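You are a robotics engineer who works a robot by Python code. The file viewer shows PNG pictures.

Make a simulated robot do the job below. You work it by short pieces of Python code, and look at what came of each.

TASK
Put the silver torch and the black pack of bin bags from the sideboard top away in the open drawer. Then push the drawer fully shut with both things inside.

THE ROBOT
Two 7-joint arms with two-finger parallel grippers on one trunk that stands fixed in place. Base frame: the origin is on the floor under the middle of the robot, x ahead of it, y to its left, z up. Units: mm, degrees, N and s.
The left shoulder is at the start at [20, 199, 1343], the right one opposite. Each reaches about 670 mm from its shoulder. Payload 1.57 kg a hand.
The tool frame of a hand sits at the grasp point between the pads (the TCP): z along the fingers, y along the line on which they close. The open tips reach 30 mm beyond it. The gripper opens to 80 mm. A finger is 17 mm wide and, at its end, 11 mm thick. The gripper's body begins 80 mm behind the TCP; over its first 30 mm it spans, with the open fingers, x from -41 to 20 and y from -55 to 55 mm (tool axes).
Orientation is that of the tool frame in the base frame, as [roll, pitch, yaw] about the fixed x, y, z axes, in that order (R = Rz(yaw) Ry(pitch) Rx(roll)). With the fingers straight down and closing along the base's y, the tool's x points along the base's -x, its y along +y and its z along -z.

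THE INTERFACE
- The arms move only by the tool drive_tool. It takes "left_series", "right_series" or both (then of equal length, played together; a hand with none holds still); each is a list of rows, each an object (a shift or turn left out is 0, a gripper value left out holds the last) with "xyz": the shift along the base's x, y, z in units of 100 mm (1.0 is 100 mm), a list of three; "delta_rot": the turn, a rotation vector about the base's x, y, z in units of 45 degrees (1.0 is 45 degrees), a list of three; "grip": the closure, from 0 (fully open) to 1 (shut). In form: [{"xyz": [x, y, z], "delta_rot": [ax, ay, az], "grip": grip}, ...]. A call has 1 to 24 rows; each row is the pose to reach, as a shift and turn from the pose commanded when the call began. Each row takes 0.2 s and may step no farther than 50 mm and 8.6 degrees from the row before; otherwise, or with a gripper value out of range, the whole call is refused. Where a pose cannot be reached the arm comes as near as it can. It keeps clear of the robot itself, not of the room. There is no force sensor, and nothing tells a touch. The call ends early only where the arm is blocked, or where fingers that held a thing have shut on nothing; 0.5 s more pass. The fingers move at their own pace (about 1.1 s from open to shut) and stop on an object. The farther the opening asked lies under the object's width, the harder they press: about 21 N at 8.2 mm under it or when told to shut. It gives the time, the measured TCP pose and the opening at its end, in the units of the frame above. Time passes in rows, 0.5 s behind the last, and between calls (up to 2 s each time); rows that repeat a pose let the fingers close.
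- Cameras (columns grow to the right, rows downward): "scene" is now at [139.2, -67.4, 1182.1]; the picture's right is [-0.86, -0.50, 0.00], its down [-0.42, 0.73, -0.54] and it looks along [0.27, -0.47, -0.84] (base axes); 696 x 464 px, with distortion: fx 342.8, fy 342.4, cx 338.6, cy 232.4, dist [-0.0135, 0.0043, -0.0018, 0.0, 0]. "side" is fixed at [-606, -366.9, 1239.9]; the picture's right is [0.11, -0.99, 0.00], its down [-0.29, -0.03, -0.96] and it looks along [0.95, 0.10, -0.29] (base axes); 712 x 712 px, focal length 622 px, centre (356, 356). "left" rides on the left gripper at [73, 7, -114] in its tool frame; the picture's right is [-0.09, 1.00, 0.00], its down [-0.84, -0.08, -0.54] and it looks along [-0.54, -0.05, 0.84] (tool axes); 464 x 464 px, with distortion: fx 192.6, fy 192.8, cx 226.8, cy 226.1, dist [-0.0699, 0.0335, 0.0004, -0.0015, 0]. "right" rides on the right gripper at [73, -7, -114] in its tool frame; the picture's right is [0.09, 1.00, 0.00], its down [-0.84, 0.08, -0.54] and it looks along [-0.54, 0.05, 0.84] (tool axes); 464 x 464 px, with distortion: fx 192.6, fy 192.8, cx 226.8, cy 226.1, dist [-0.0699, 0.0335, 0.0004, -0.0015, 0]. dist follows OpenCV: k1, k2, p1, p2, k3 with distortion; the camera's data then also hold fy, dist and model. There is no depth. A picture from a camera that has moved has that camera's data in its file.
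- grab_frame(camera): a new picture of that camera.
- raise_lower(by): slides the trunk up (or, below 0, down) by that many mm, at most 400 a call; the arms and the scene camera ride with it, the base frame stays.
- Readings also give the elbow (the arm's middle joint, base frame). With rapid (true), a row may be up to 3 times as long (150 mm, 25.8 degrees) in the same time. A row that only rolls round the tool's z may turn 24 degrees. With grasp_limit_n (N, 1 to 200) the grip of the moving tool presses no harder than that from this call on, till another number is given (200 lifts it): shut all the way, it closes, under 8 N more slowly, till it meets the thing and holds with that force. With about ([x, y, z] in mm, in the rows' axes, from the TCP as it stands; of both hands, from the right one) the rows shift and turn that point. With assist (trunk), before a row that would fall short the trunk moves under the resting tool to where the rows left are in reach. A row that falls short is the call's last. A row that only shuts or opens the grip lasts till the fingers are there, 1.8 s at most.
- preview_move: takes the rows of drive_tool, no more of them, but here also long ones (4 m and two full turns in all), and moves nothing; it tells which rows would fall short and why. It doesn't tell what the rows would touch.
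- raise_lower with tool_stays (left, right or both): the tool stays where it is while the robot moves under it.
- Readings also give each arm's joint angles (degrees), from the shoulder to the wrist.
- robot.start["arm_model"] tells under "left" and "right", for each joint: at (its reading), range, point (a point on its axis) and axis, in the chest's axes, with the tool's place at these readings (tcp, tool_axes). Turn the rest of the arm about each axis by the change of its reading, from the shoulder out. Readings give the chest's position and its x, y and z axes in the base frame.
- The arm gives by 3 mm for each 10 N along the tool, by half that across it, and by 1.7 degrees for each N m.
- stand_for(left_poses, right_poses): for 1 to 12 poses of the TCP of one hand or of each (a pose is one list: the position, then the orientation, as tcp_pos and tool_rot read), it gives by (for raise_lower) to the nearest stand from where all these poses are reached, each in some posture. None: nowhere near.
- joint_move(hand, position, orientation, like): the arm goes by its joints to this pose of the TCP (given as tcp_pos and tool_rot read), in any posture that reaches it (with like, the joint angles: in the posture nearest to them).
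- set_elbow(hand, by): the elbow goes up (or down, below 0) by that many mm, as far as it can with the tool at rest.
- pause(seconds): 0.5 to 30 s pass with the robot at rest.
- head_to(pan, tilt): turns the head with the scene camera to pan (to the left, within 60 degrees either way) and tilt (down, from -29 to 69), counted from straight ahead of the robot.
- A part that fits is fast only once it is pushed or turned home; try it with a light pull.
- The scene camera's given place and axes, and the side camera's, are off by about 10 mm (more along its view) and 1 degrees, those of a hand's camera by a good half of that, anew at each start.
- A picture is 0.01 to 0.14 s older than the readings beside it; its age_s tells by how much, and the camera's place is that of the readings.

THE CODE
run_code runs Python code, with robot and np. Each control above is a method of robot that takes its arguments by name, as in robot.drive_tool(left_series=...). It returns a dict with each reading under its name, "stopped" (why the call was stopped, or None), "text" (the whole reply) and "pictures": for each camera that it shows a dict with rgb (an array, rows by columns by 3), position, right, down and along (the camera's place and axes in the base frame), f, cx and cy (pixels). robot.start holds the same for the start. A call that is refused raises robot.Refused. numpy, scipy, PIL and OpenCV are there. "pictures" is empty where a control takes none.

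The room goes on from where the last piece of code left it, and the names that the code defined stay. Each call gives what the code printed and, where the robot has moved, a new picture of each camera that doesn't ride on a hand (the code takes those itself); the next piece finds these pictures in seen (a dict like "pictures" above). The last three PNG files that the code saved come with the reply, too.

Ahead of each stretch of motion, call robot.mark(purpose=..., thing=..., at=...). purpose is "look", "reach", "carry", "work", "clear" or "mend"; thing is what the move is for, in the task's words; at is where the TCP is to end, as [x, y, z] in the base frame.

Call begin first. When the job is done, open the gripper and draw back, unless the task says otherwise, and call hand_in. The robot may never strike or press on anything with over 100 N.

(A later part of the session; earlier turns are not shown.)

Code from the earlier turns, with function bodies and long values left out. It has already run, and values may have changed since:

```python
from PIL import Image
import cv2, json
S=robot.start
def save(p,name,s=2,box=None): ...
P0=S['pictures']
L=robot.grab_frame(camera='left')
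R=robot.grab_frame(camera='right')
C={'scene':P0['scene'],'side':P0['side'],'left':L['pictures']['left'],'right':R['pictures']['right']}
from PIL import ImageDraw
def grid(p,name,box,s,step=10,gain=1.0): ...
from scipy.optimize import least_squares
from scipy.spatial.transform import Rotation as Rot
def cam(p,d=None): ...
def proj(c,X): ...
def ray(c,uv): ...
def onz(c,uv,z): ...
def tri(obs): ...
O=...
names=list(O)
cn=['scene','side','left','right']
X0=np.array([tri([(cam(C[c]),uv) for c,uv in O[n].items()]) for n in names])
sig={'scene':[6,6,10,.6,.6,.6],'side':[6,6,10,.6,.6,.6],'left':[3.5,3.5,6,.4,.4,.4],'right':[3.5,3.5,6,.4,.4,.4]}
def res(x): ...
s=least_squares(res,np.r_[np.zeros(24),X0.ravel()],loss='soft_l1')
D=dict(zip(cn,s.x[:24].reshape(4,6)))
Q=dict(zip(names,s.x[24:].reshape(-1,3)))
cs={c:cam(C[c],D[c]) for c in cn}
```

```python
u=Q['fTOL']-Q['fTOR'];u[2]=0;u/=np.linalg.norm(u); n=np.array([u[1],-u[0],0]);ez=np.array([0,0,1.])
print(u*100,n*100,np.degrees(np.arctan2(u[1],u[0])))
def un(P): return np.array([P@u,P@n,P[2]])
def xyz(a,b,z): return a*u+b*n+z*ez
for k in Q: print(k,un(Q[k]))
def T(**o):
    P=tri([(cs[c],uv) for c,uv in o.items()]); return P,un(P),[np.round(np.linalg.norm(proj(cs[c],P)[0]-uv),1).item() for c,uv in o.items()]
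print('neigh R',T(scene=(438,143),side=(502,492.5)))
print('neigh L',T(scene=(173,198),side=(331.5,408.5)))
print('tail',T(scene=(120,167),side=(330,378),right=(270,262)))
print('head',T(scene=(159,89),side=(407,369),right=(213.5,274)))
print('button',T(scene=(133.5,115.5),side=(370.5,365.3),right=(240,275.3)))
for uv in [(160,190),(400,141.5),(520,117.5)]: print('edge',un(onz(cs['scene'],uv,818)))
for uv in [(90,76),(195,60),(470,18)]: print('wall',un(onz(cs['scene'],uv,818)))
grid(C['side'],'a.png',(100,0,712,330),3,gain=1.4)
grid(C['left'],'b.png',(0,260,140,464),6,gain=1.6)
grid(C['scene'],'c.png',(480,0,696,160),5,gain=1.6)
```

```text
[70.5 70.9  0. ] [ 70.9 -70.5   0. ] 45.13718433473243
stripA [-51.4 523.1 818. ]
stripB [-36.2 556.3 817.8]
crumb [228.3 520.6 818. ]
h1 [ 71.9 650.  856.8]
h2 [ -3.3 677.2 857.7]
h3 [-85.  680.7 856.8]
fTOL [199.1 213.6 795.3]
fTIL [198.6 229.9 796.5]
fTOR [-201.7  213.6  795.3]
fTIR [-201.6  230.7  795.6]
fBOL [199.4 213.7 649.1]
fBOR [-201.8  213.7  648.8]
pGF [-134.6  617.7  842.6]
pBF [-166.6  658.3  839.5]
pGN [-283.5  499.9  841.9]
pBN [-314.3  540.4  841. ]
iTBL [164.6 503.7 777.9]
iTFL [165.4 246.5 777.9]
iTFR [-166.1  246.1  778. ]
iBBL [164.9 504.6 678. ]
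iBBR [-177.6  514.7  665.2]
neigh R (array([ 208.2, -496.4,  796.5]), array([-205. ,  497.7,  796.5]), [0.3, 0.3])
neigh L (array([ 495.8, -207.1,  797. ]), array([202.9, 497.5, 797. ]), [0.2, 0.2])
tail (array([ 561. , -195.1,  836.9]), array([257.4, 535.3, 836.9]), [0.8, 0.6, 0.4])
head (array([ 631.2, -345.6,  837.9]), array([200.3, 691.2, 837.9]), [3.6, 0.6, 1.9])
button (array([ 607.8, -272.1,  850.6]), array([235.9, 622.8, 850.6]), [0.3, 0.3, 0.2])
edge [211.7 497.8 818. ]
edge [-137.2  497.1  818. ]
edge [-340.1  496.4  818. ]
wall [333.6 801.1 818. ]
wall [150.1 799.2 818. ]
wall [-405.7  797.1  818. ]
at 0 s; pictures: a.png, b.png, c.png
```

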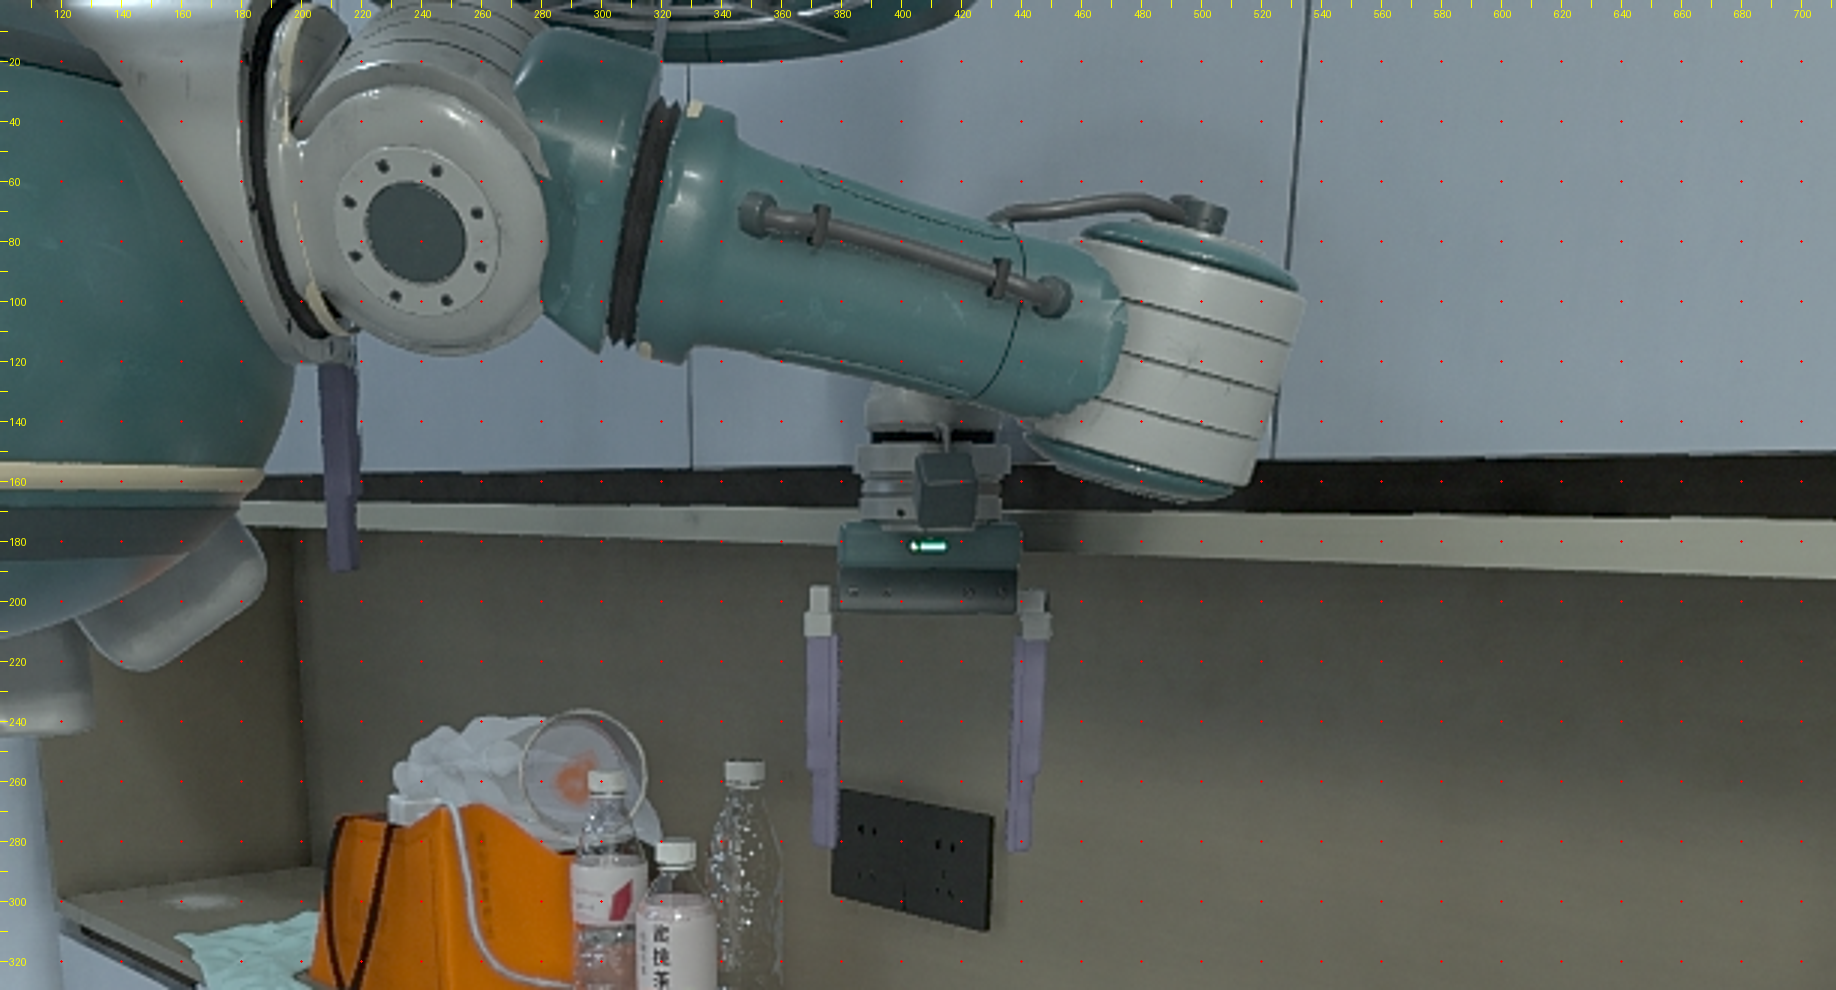

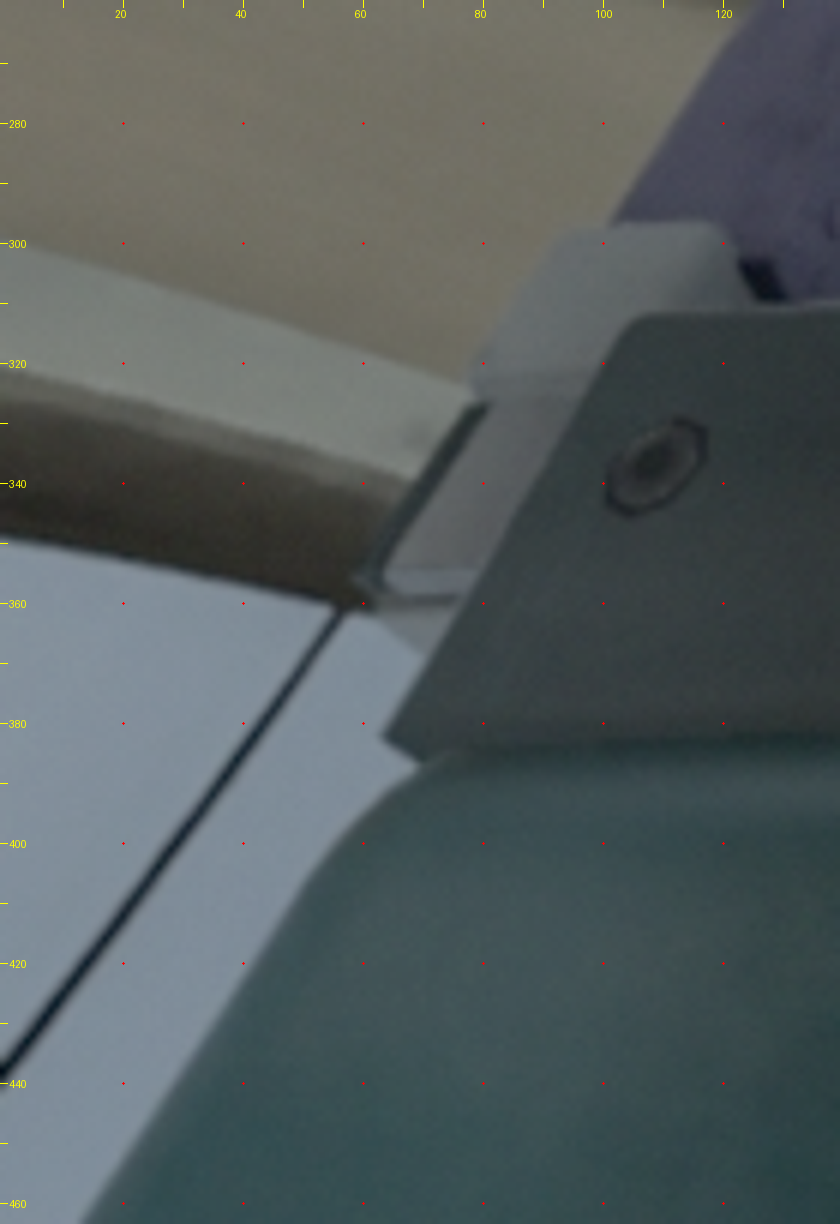

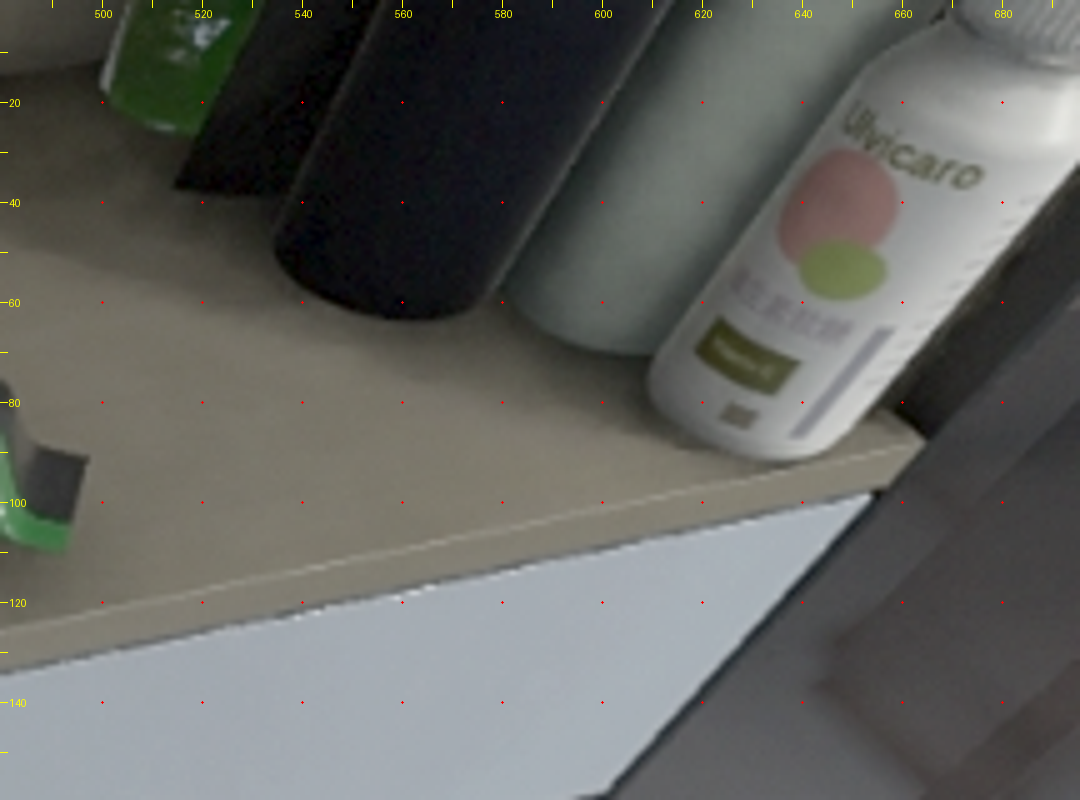

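```python
print('cab seam',T(side=(330,155.8),left=(56.3,360.7)))
def onn(c,uv,b):
    v=ray(c,uv); return c['pos']+v*(b-c['pos']@n)/(v@n)
for uv in [(330,178),(700,192),(524,152.5)]: print(un(onn(cs['side'],uv,497)))
print(un(onn(cs['left'],(40,312),497)))
for uv in [(560,63),(635,92),(664,88),(515,37)]: print('bottles',un(onz(cs['scene'],uv,818)))
for uv in [(325,353),(302,344),(348,345)]: print('bottlesL',un(onz(cs['side'],uv,818)),onz(cs['side'],uv,818))
for uv in [(378,48),(439,52)]: print('roll4',onz(cs['scene'],uv,830))
print('roll4 end',onz(cs['side'],(645,436),856))
grid(C['scene'],'a.png',(95,70,190,190),10,step=5,gain=1.4)
grid(C['side'],'b.png',(320,345,420,400),12,step=5,gain=1.4)
grid(C['right'],'c.png',(200,245,285,295),12,step=5,gain=1.4)
```

```text
cab seam (array([ 493.2, -205.8, 1259.3]), array([ 202. ,  494.8, 1259.3]), [0.0, 0.1])
[ 205.2  497.  1222.8]
[-409.  497. 1221.]
[-194.1  497.  1260.5]
[ 155.7  497.  1219.5]
bottles [-489.9  608.3  818. ]
bottles [-562.3  501.1  818. ]
bottles [-617.7  496.7  818. ]
bottles [-457.   707.8  818. ]
bottlesL [453.1 665.5 818. ] [ 791.4 -148.3  818. ]
bottlesL [550.8 666.2 818. ] [860.8 -79.6 818. ]
bottlesL [474.4 751.9 818. ] [ 867.6 -194.2  818. ]
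roll4 [ 386.9 -637.6  830. ]
roll4 [ 285.  -680.2  830. ]
roll4 end [ 299.5 -714.7  856. ]
at 0 s; pictures: a.png, b.png, c.png
```

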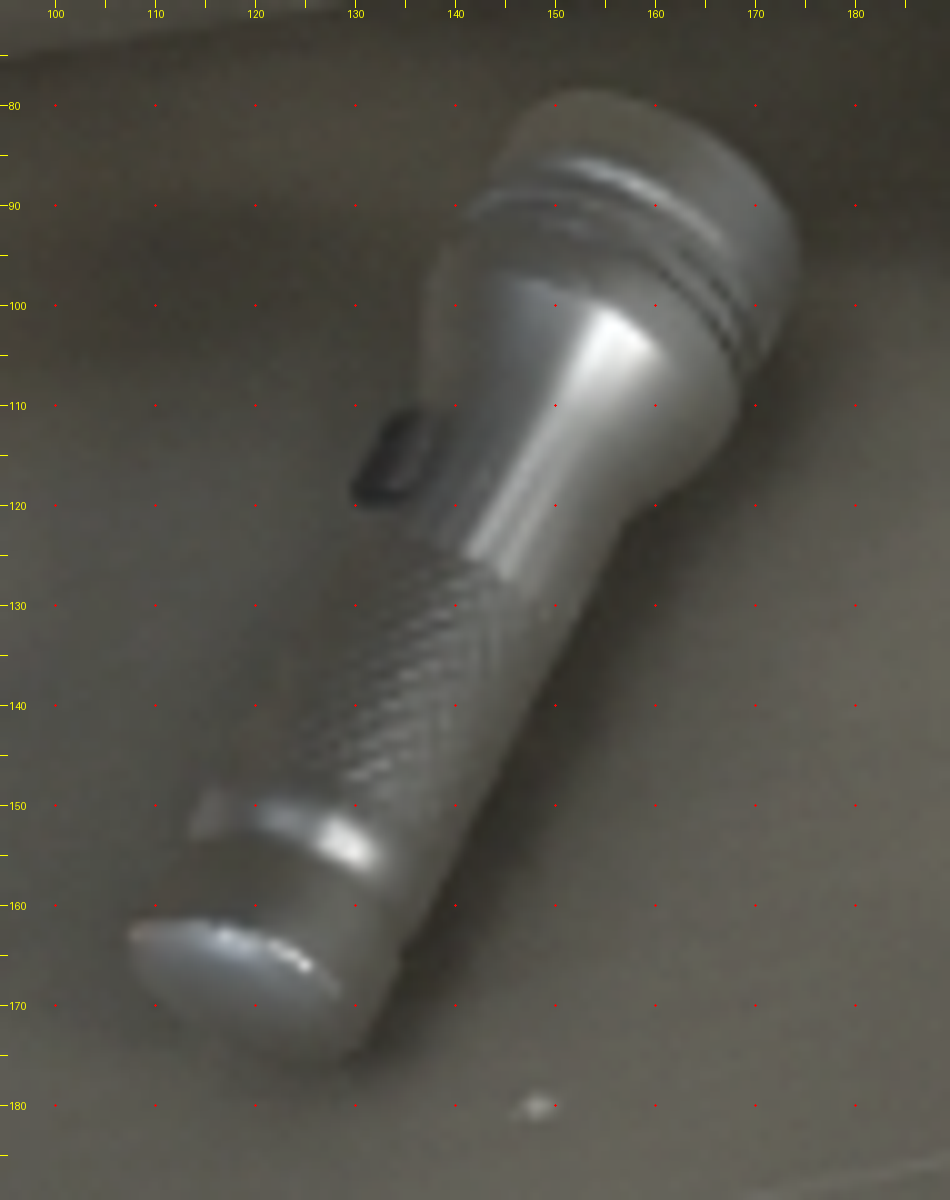

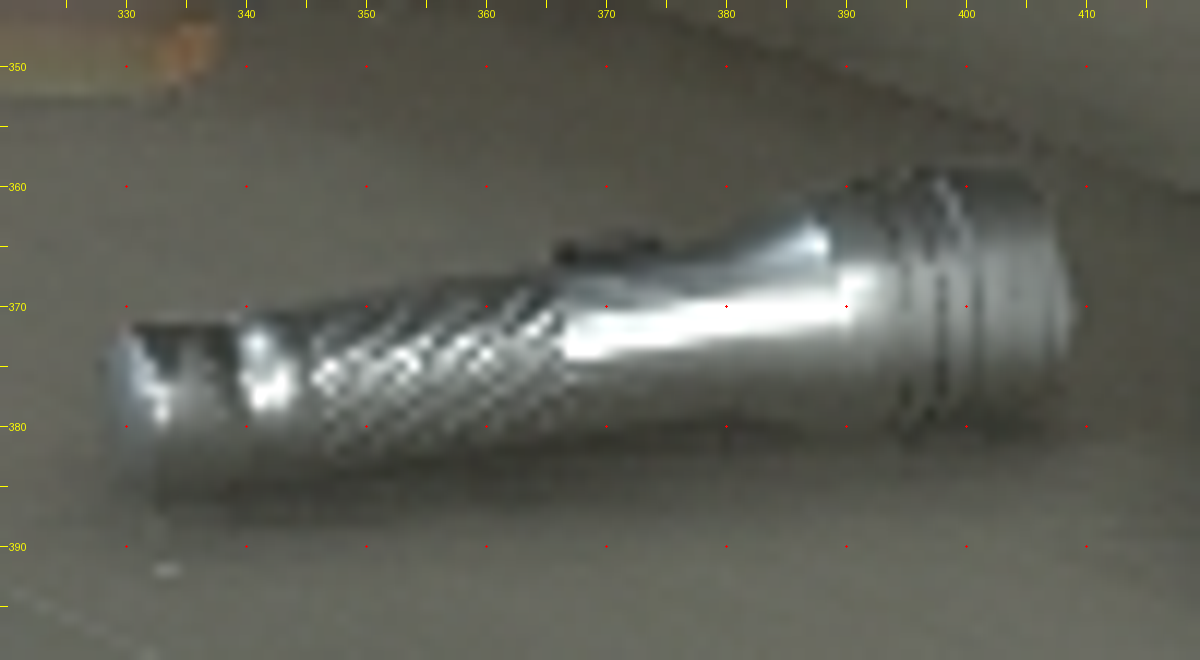

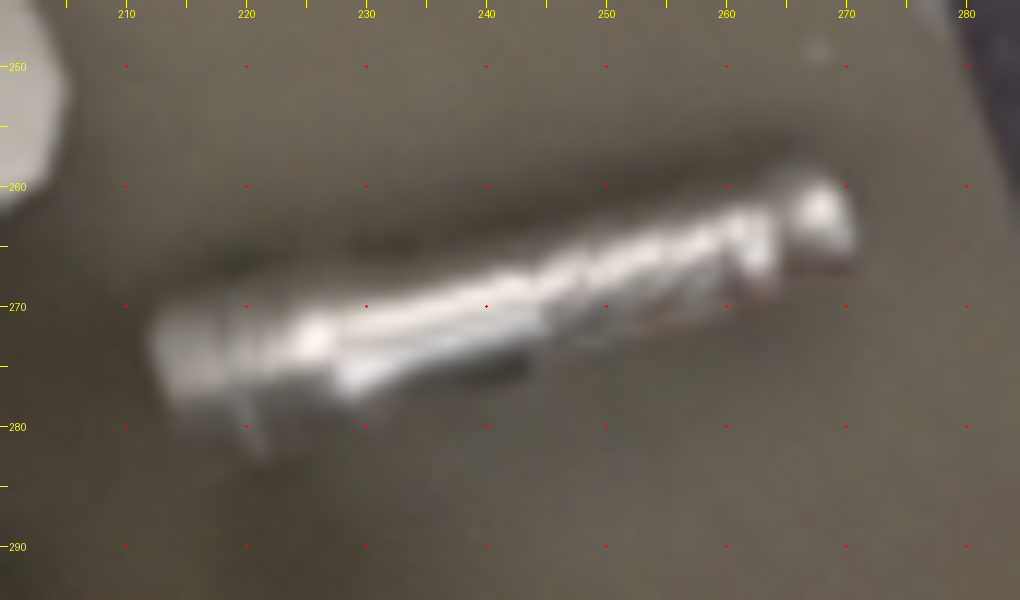

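```python
def rd(c,uv,A,a):
    v=ray(c,uv);m=np.cross(v,a);m/=np.linalg.norm(m);return abs((A-c['pos'])@m)
sil=[('scene',uv,0) for uv in [(117,145),(121,136),(127,125),(141,153),(146,143),(153,129),(157,121.5)]]+[('side',uv,0) for uv in [(345,370),(355,368.7),(364,367.7),(375,380),(360,382),(346,383.5)]]+\
[('scene',uv,1) for uv in [(108,162),(132,171),(134.5,166)]]+[('side',uv,1) for uv in [(333,371.3),(333,385.3)]]+\
[('scene',uv,2) for uv in [(137.3,99),(141,91),(172,104),(168.5,111)]]+[('side',uv,2) for uv in [(396,358.7),(400,380)]]+[('right',(221,282.5),2),('right',(255,271.7),0)]
def f(x):
    A=np.array([x[0],-196,x[1]]);B=np.array([x[2],-343,x[3]]);a=(B-A)/np.linalg.norm(B-A)
    return [rd(cs[c],uv,A,a)-x[4+k] for c,uv,k in sil]+[(A+5*a)[2]-x[5]-818,(B-20*a)[2]-x[6]-818]
s=least_squares(f,[562,834,630,840,15,16,22]);print(s.x,s.fun)
tA=np.array([s.x[0],-196,s.x[1]]);tB=np.array([s.x[2],-343,s.x[3]]);ta=(tB-tA)/np.linalg.norm(tB-tA);print(np.degrees(np.arctan2(ta[1],ta[0])),np.linalg.norm(tB-tA))
bt=T(scene=(133.5,115.5),side=(370.5,365.3),right=(240,275.3))[0];print('button',(bt-tA)@ta,bt-tA-((bt-tA)@ta)*ta)
AM=S['arm_model']['right']
def fk(q,zc):
    M=np.eye(3);t=np.zeros(3);pts=[]
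    for i in range(7):
        p=np.array(AM['point'][i]);ax=np.array(AM['axis'][i]);ax=ax/np.linalg.norm(ax)
        pts.append(M@p+t)
        Ri=Rot.from_rotvec(ax*np.radians(q[i]-AM['at'][i])).as_matrix()
        t=t+M@(p-Ri@p);M=M@Ri
    o=np.array([0,0,zc])
    return M@np.array(AM['tcp'])+t+o,M@np.array(AM['tool_axes']).T,np.array(pts)+o
for e in [2,10,15,20,25,30,35,40,50]:
    q=list(AM['at']);q[3]=e;p=fk(q,0)[2];print(e,np.linalg.norm(p[5]-p[1]).round(1))
R0=np.diag([-1.,1,-1])
def ori(yaw,t=0,phi=0):
    # heading yaw, fingers leaning forward by t, rolled by phi towards the heading's left
    return (Rot.from_euler('z',yaw,degrees=True)*Rot.from_euler('x',phi,degrees=True)*Rot.from_euler('y',-t,degrees=True)).as_matrix()@R0
def rpy(M): return Rot.from_matrix(M).as_euler('xyz',degrees=True)
for yaw,t,phi in [(-65,45,16),(-65,45,20),(-58,47,11),(-55,45,10),(-53,45,10),(-48,45,5)]:
    M=ori(yaw,t,phi);G=tA+55*ta;P=G-24*M[:,2];W=P-210*M[:,2]
    print(yaw,t,phi,M[:,2]*100,P,W,np.linalg.norm(W[:2]-[20,-199]).round(1),robot.stand_for(right_poses=[[*P.tolist(),*rpy(M).tolist()]])['text'])
grid(C['right'],'a.png',(130,185,330,280),8,gain=1.6)
grid(C['left'],'b.png',(130,180,330,275),8,gain=1.8)
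```

```text
[566.5 832.3 629.6 840.5  14.7  14.6  22. ] [ 0.1  1.2  1.5  0.4  0.2 -0.1  0.  -0.9 -1.1 -1.6  0.2 -0.1 -1.2 -0.4
  0.8  0.8 -0.1 -1.1 -0.7  0.3  0.1  0.1  0.7  0.4 -0.4  1.3  0.  -0.5]
-66.77612463337681 160.16737707240767
button 87.085112869317 [ 7.   3.8 13.8]
2 460.8
10 462.8
15 462.9
20 462.1
25 460.5
30 457.9
35 454.5
40 450.3
50 439.2
-65 45 16 [ 47.5 -55.8 -68. ] [ 576.7 -233.1  851.4] [ 476.9 -115.8  994.2] 464.4 by: None
-65 45 20 [ 51.8 -53.9 -66.4] [ 575.7 -233.6  851.1] [ 466.9 -120.4  990.6] 453.8 by: None
-58 47 11 [ 49.8 -55.1 -66.9] [ 576.2 -233.2  851.2] [ 471.6 -117.5  991.8] 458.9 by: None
-55 45 10 [ 50.6 -50.9 -69.6] [ 576.  -234.3  851.8] [ 469.7 -127.4  998.1] 455.4 by: None
-53 45 10 [ 52.4 -49.1 -69.6] [ 575.6 -234.7  851.8] [ 465.6 -131.6  998.1] 450.7 by: None
-48 45 5 [ 51.9 -48.4 -70.4] [ 575.7 -234.9  852. ] [ 466.7 -133.2 1000. ] 451.5 by: None
at 0 s; pictures: scene, side, a.png, b.png
```

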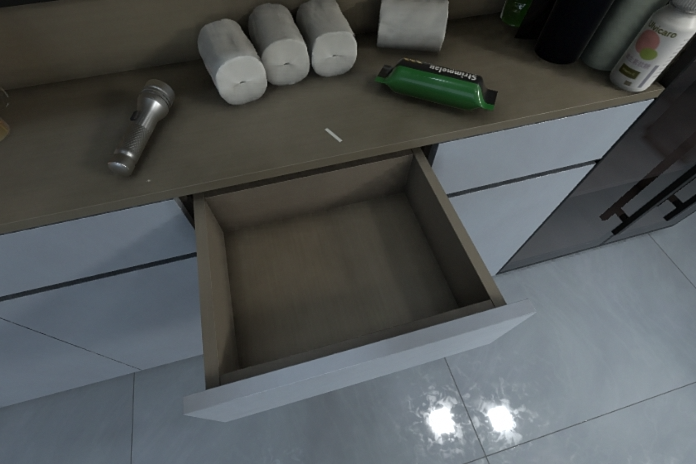

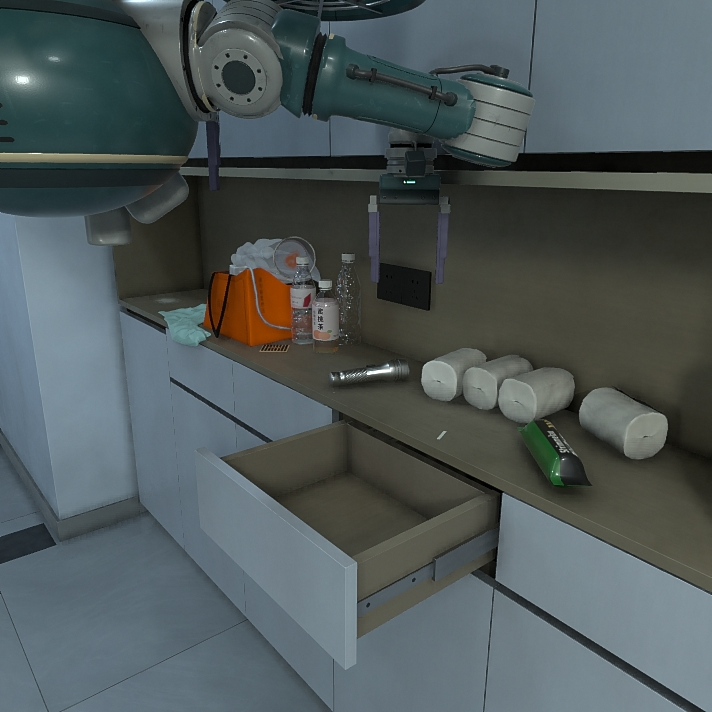

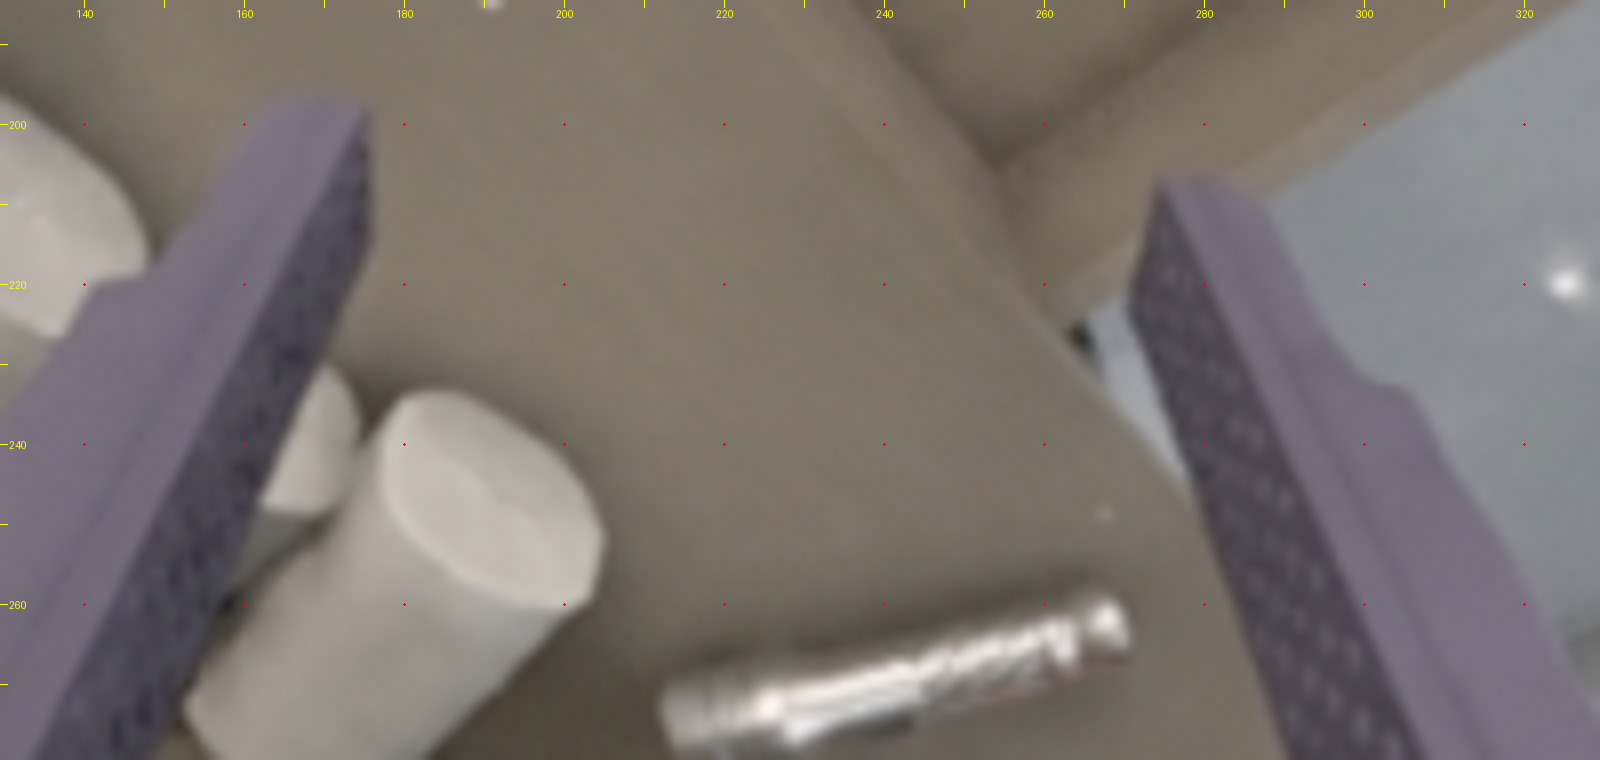

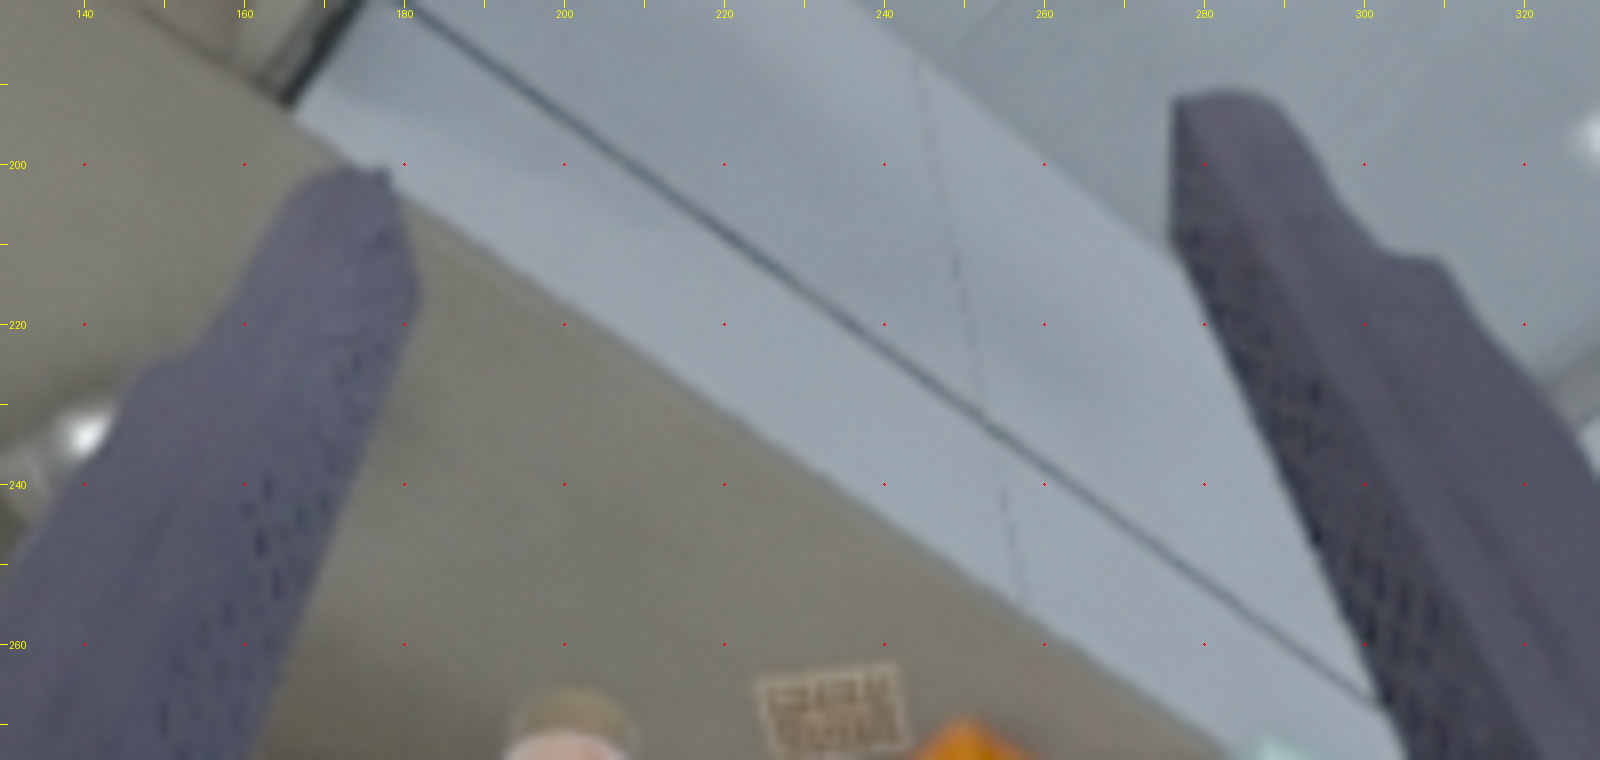

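```python
from scipy.spatial.transform import Slerp
cur={'P':np.array(S['right_tcp_pos']),'M':Rot.from_euler('xyz',S['right_tool_rot'],degrees=True).as_matrix()}
def row(P,M,g=None):
    r={'xyz':((np.array(P)-cur['P'])/100).tolist(),'delta_rot':(np.degrees(Rot.from_matrix(M@cur['M'].T).as_rotvec())/45).tolist()}
    if g is not None: r['grip']=float(g)
    return r
for yaw,t,phi in [(-58,47,11),(-53,45,10),(-48,45,10),(-45,45,10),(-40,45,10),(-35,45,10),(-25,45,10)]:
    M=ori(yaw,t,phi);G=tA+55*ta;P=G-24*M[:,2];W=P-210*M[:,2]
    print(yaw,t,phi,np.linalg.norm(W[:2]-[20,-199]).round(1),robot.stand_for(right_poses=[[*P.tolist(),*rpy(M).tolist()]])['text'])
    r=robot.preview_move(right_series=[row(P+[0,0,320],M)]);print('   ',r['text'])
print(r.keys())
```

```text
-58 47 11 458.9 by: None
    every row is in reach
-53 45 10 450.7 by: None
    every row is in reach
-48 45 10 439.7 by: None
    every row is in reach
-45 45 10 433.6 by: -300.0
    every row is in reach
-40 45 10 424.5 by: -300.0
    every row is in reach
-35 45 10 416.8 by: -300.0
    every row is in reach
-25 45 10 406.1 by: -300.0
    every row is in reach
dict_keys(['stopped', 'text', 'every row is in reach', 'pictures'])
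at 0 s; pictures: scene, side
```

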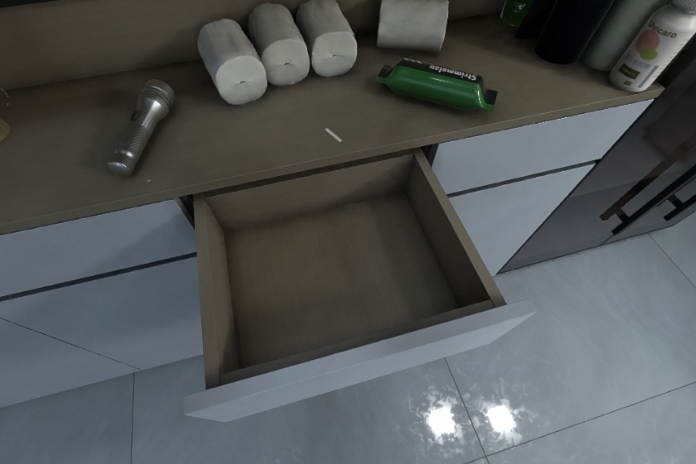

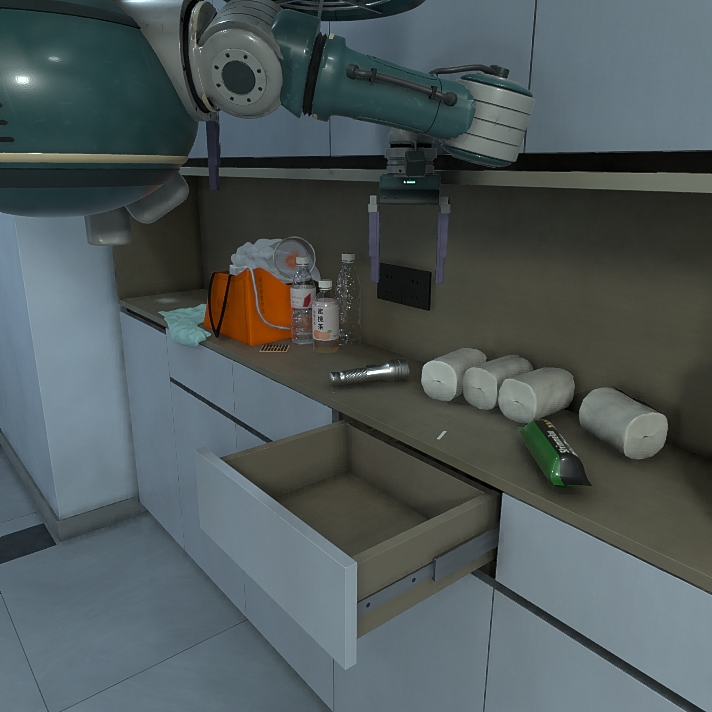

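```python
from scipy.interpolate import PchipInterpolator
def upd(r,exact=None):
    cur['P']=np.array(r['right_tcp_pos']);cur['M']=Rot.from_euler('xyz',r['right_tool_rot'],degrees=True).as_matrix()
    if exact is not None and r['stopped'] is None:
        print('err',cur['P']-exact[0],np.degrees(Rot.from_matrix(cur['M']@exact[1].T).as_rotvec()))
        if np.linalg.norm(cur['P']-exact[0])<3: cur['P']=np.array(exact[0],float);cur['M']=exact[1]
    print(r['text'])
cur['g']=0.
def path(wps,g=None,v=40,w=7,nmin=3):
    Ps=np.array([cur['P']]+[p for p,_ in wps],float);Ms=Rot.from_matrix([cur['M']]+[m for _,m in wps])
    d=[max(np.linalg.norm(Ps[i+1]-Ps[i])/v,np.degrees((Ms[i+1]*Ms[i].inv()).magnitude())/w,1e-3) for i in range(len(wps))]
    t=np.r_[0,np.cumsum(d)];N=int(min(24,max(nmin,np.ceil(t[-1]*1.2+.5))))
    k=np.minimum(1,np.minimum(np.arange(N)+1,N-np.arange(N))/2.5);ts=np.clip(np.cumsum(k)/k.sum()*t[-1],0,t[-1])
    pp=PchipInterpolator(t,Ps)(ts);mm=Slerp(t,Ms)(ts).as_matrix()
    rows=[row(p,m,g) for p,m in zip(pp,mm)]
    return rows,pp,mm
def go(wps,g=None,v=40,w=7,nmin=3,**kw):
    rows,pp,mm=path(wps,g,v,w,nmin)
    pv=robot.preview_move(right_series=rows)
    if 'every row is in reach' not in pv['text']:
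        print('NOT MOVED',pv['text']);return None
    r=robot.drive_tool(right_series=rows,**kw);upd(r,wps[-1]);return r
Mt=ori(-55,45,10);Gt=tA+55*ta;Pt=Gt-26*Mt[:,2];Ppre=Pt+[-20,0,55]
robot.mark(purpose='reach',thing='silver torch',at=Pt.tolist())
r=robot.raise_lower(by=-200);upd(r)
rows,pp,mm=path([(Ppre,Mt)],g=.33);print(len(rows),robot.preview_move(right_series=rows)['text'])
```

```text
clock: 3.0
left_tcp_pos: [348.7, -2.8, 1039.7]
left_tool_rot: [-180.0, 0.0, -179.9]
left_opening: 80.2
left_joint angles: [91.1, 1.1, -64.2, 73.6, 83.4, -115.1, 71.3]
left_elbow: [257.5, 178.5, 1159.2]
right_tcp_pos: [279.8, -347.4, 917.2]
right_tool_rot: [-179.9, 0.1, -180.0]
right_opening: 80.0
right_joint angles: [29.7, 75.1, -24.3, 112.3, 80.2, -100.5, 28.1]
right_elbow: [74.9, -428.8, 1088.8]
trunk travel left (down, up): [-518.0, 722.0]
chest position: [0.5, -0.4, 1141.8]
chest axes: [[1.0, 0.0, 0.0], [0.0, 1.0, 0.0], [0.0, 0.0, 1.0]]
head pan, tilt: [-59.7, 57.1]
14 every row is in reach
at 3 s; pictures: scene, side
```

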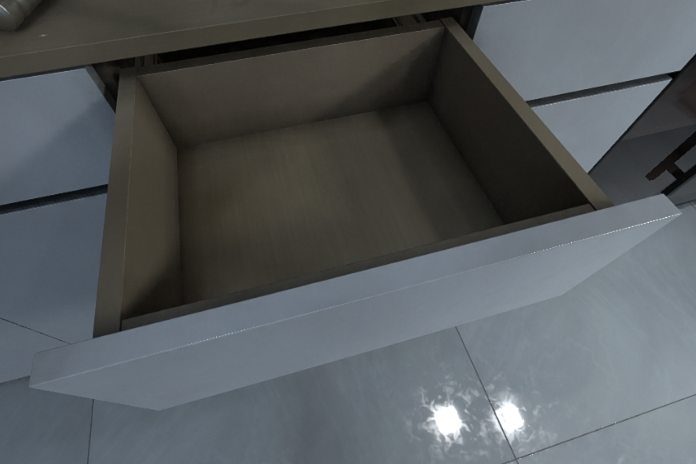

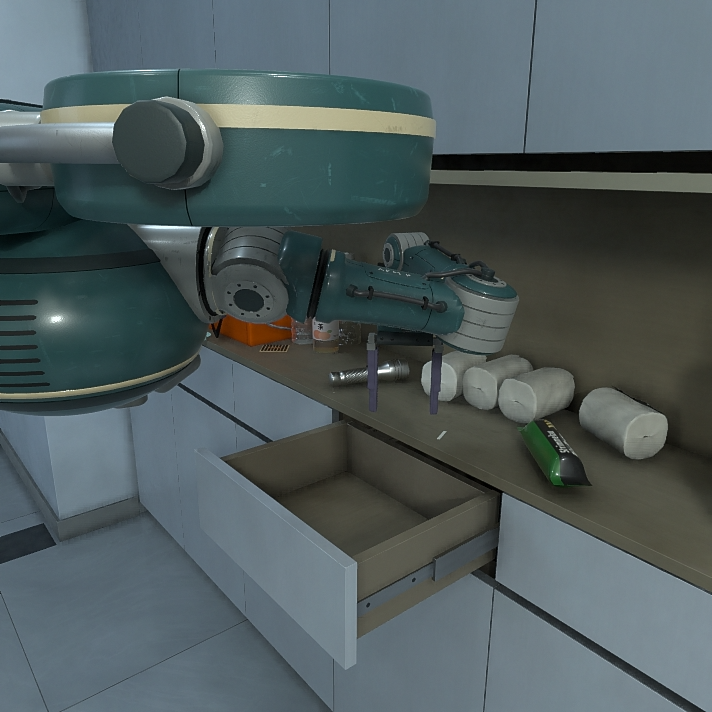

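```python
def shot(c): return robot.grab_frame(camera=c)['pictures'][c]
R1=shot('right');L1=shot('left');S1=seen['scene']
r=go([(Ppre,Mt)],g=.33)
R2=shot('right');L2=shot('left')
if r and r['stopped'] is None:
    r=robot.raise_lower(by=-115,tool_stays='right');upd(r)
R3=shot('right');L3=shot('left')
save(R1,'a.png');save(R3,'b.png');save(L3,'c.png')
```

```text
err [ 2.6 -0.4 -0.3] [-0.1  0.   0.3]
clock: 6.4
left_tcp_pos: [348.7, -2.8, 1039.3]
left_tool_rot: [-180.0, 0.0, -179.9]
left_opening: 80.2
left_joint angles: [91.1, 1.1, -64.2, 73.6, 83.3, -115.0, 71.3]
left_elbow: [257.5, 178.5, 1159.2]
right_tcp_pos: [557.6, -233.6, 907.9]
right_tool_rot: [166.1, 44.2, 115.5]
right_opening: 54.0
right_joint angles: [64.6, 7.4, -50.1, 45.0, 3.3, -80.2, 87.6]
right_elbow: [244.0, -212.0, 1052.5]
right joints allow a turn about the tool's z of: [100.0, -280.0]
trunk travel left (down, up): [-518.0, 722.0]
chest position: [0.5, -0.4, 1141.8]
chest axes: [[1.0, 0.0, 0.0], [0.0, 1.0, 0.0], [0.0, 0.0, 1.0]]
head pan, tilt: [-59.7, 57.1]
clock: 8.8
left_tcp_pos: [349.4, -2.5, 925.2]
left_tool_rot: [-180.0, 0.0, -179.9]
left_opening: 80.2
left_joint angles: [90.2, 1.1, -63.8, 74.0, 82.5, -115.2, 71.3]
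left_elbow: [258.6, 179.1, 1042.4]
right_tcp_pos: [556.1, -233.8, 908.0]
right_tool_rot: [166.2, 44.0, 115.5]
right_opening: 54.0
right_joint angles: [76.3, 9.2, -47.3, 52.2, 8.3, -94.5, 79.1]
right_elbow: [257.3, -219.9, 992.8]
trunk travel left (down, up): [-403.0, 837.0]
chest position: [-0.1, -1.0, 1030.2]
chest axes: [[1.0, 0.0, 0.0001], [0.0, 1.0, 0.0], [-0.0001, 0.0, 1.0]]
head pan, tilt: [-59.7, 57.1]
at 9 s; pictures: scene, side, a.png, b.png, c.png
```

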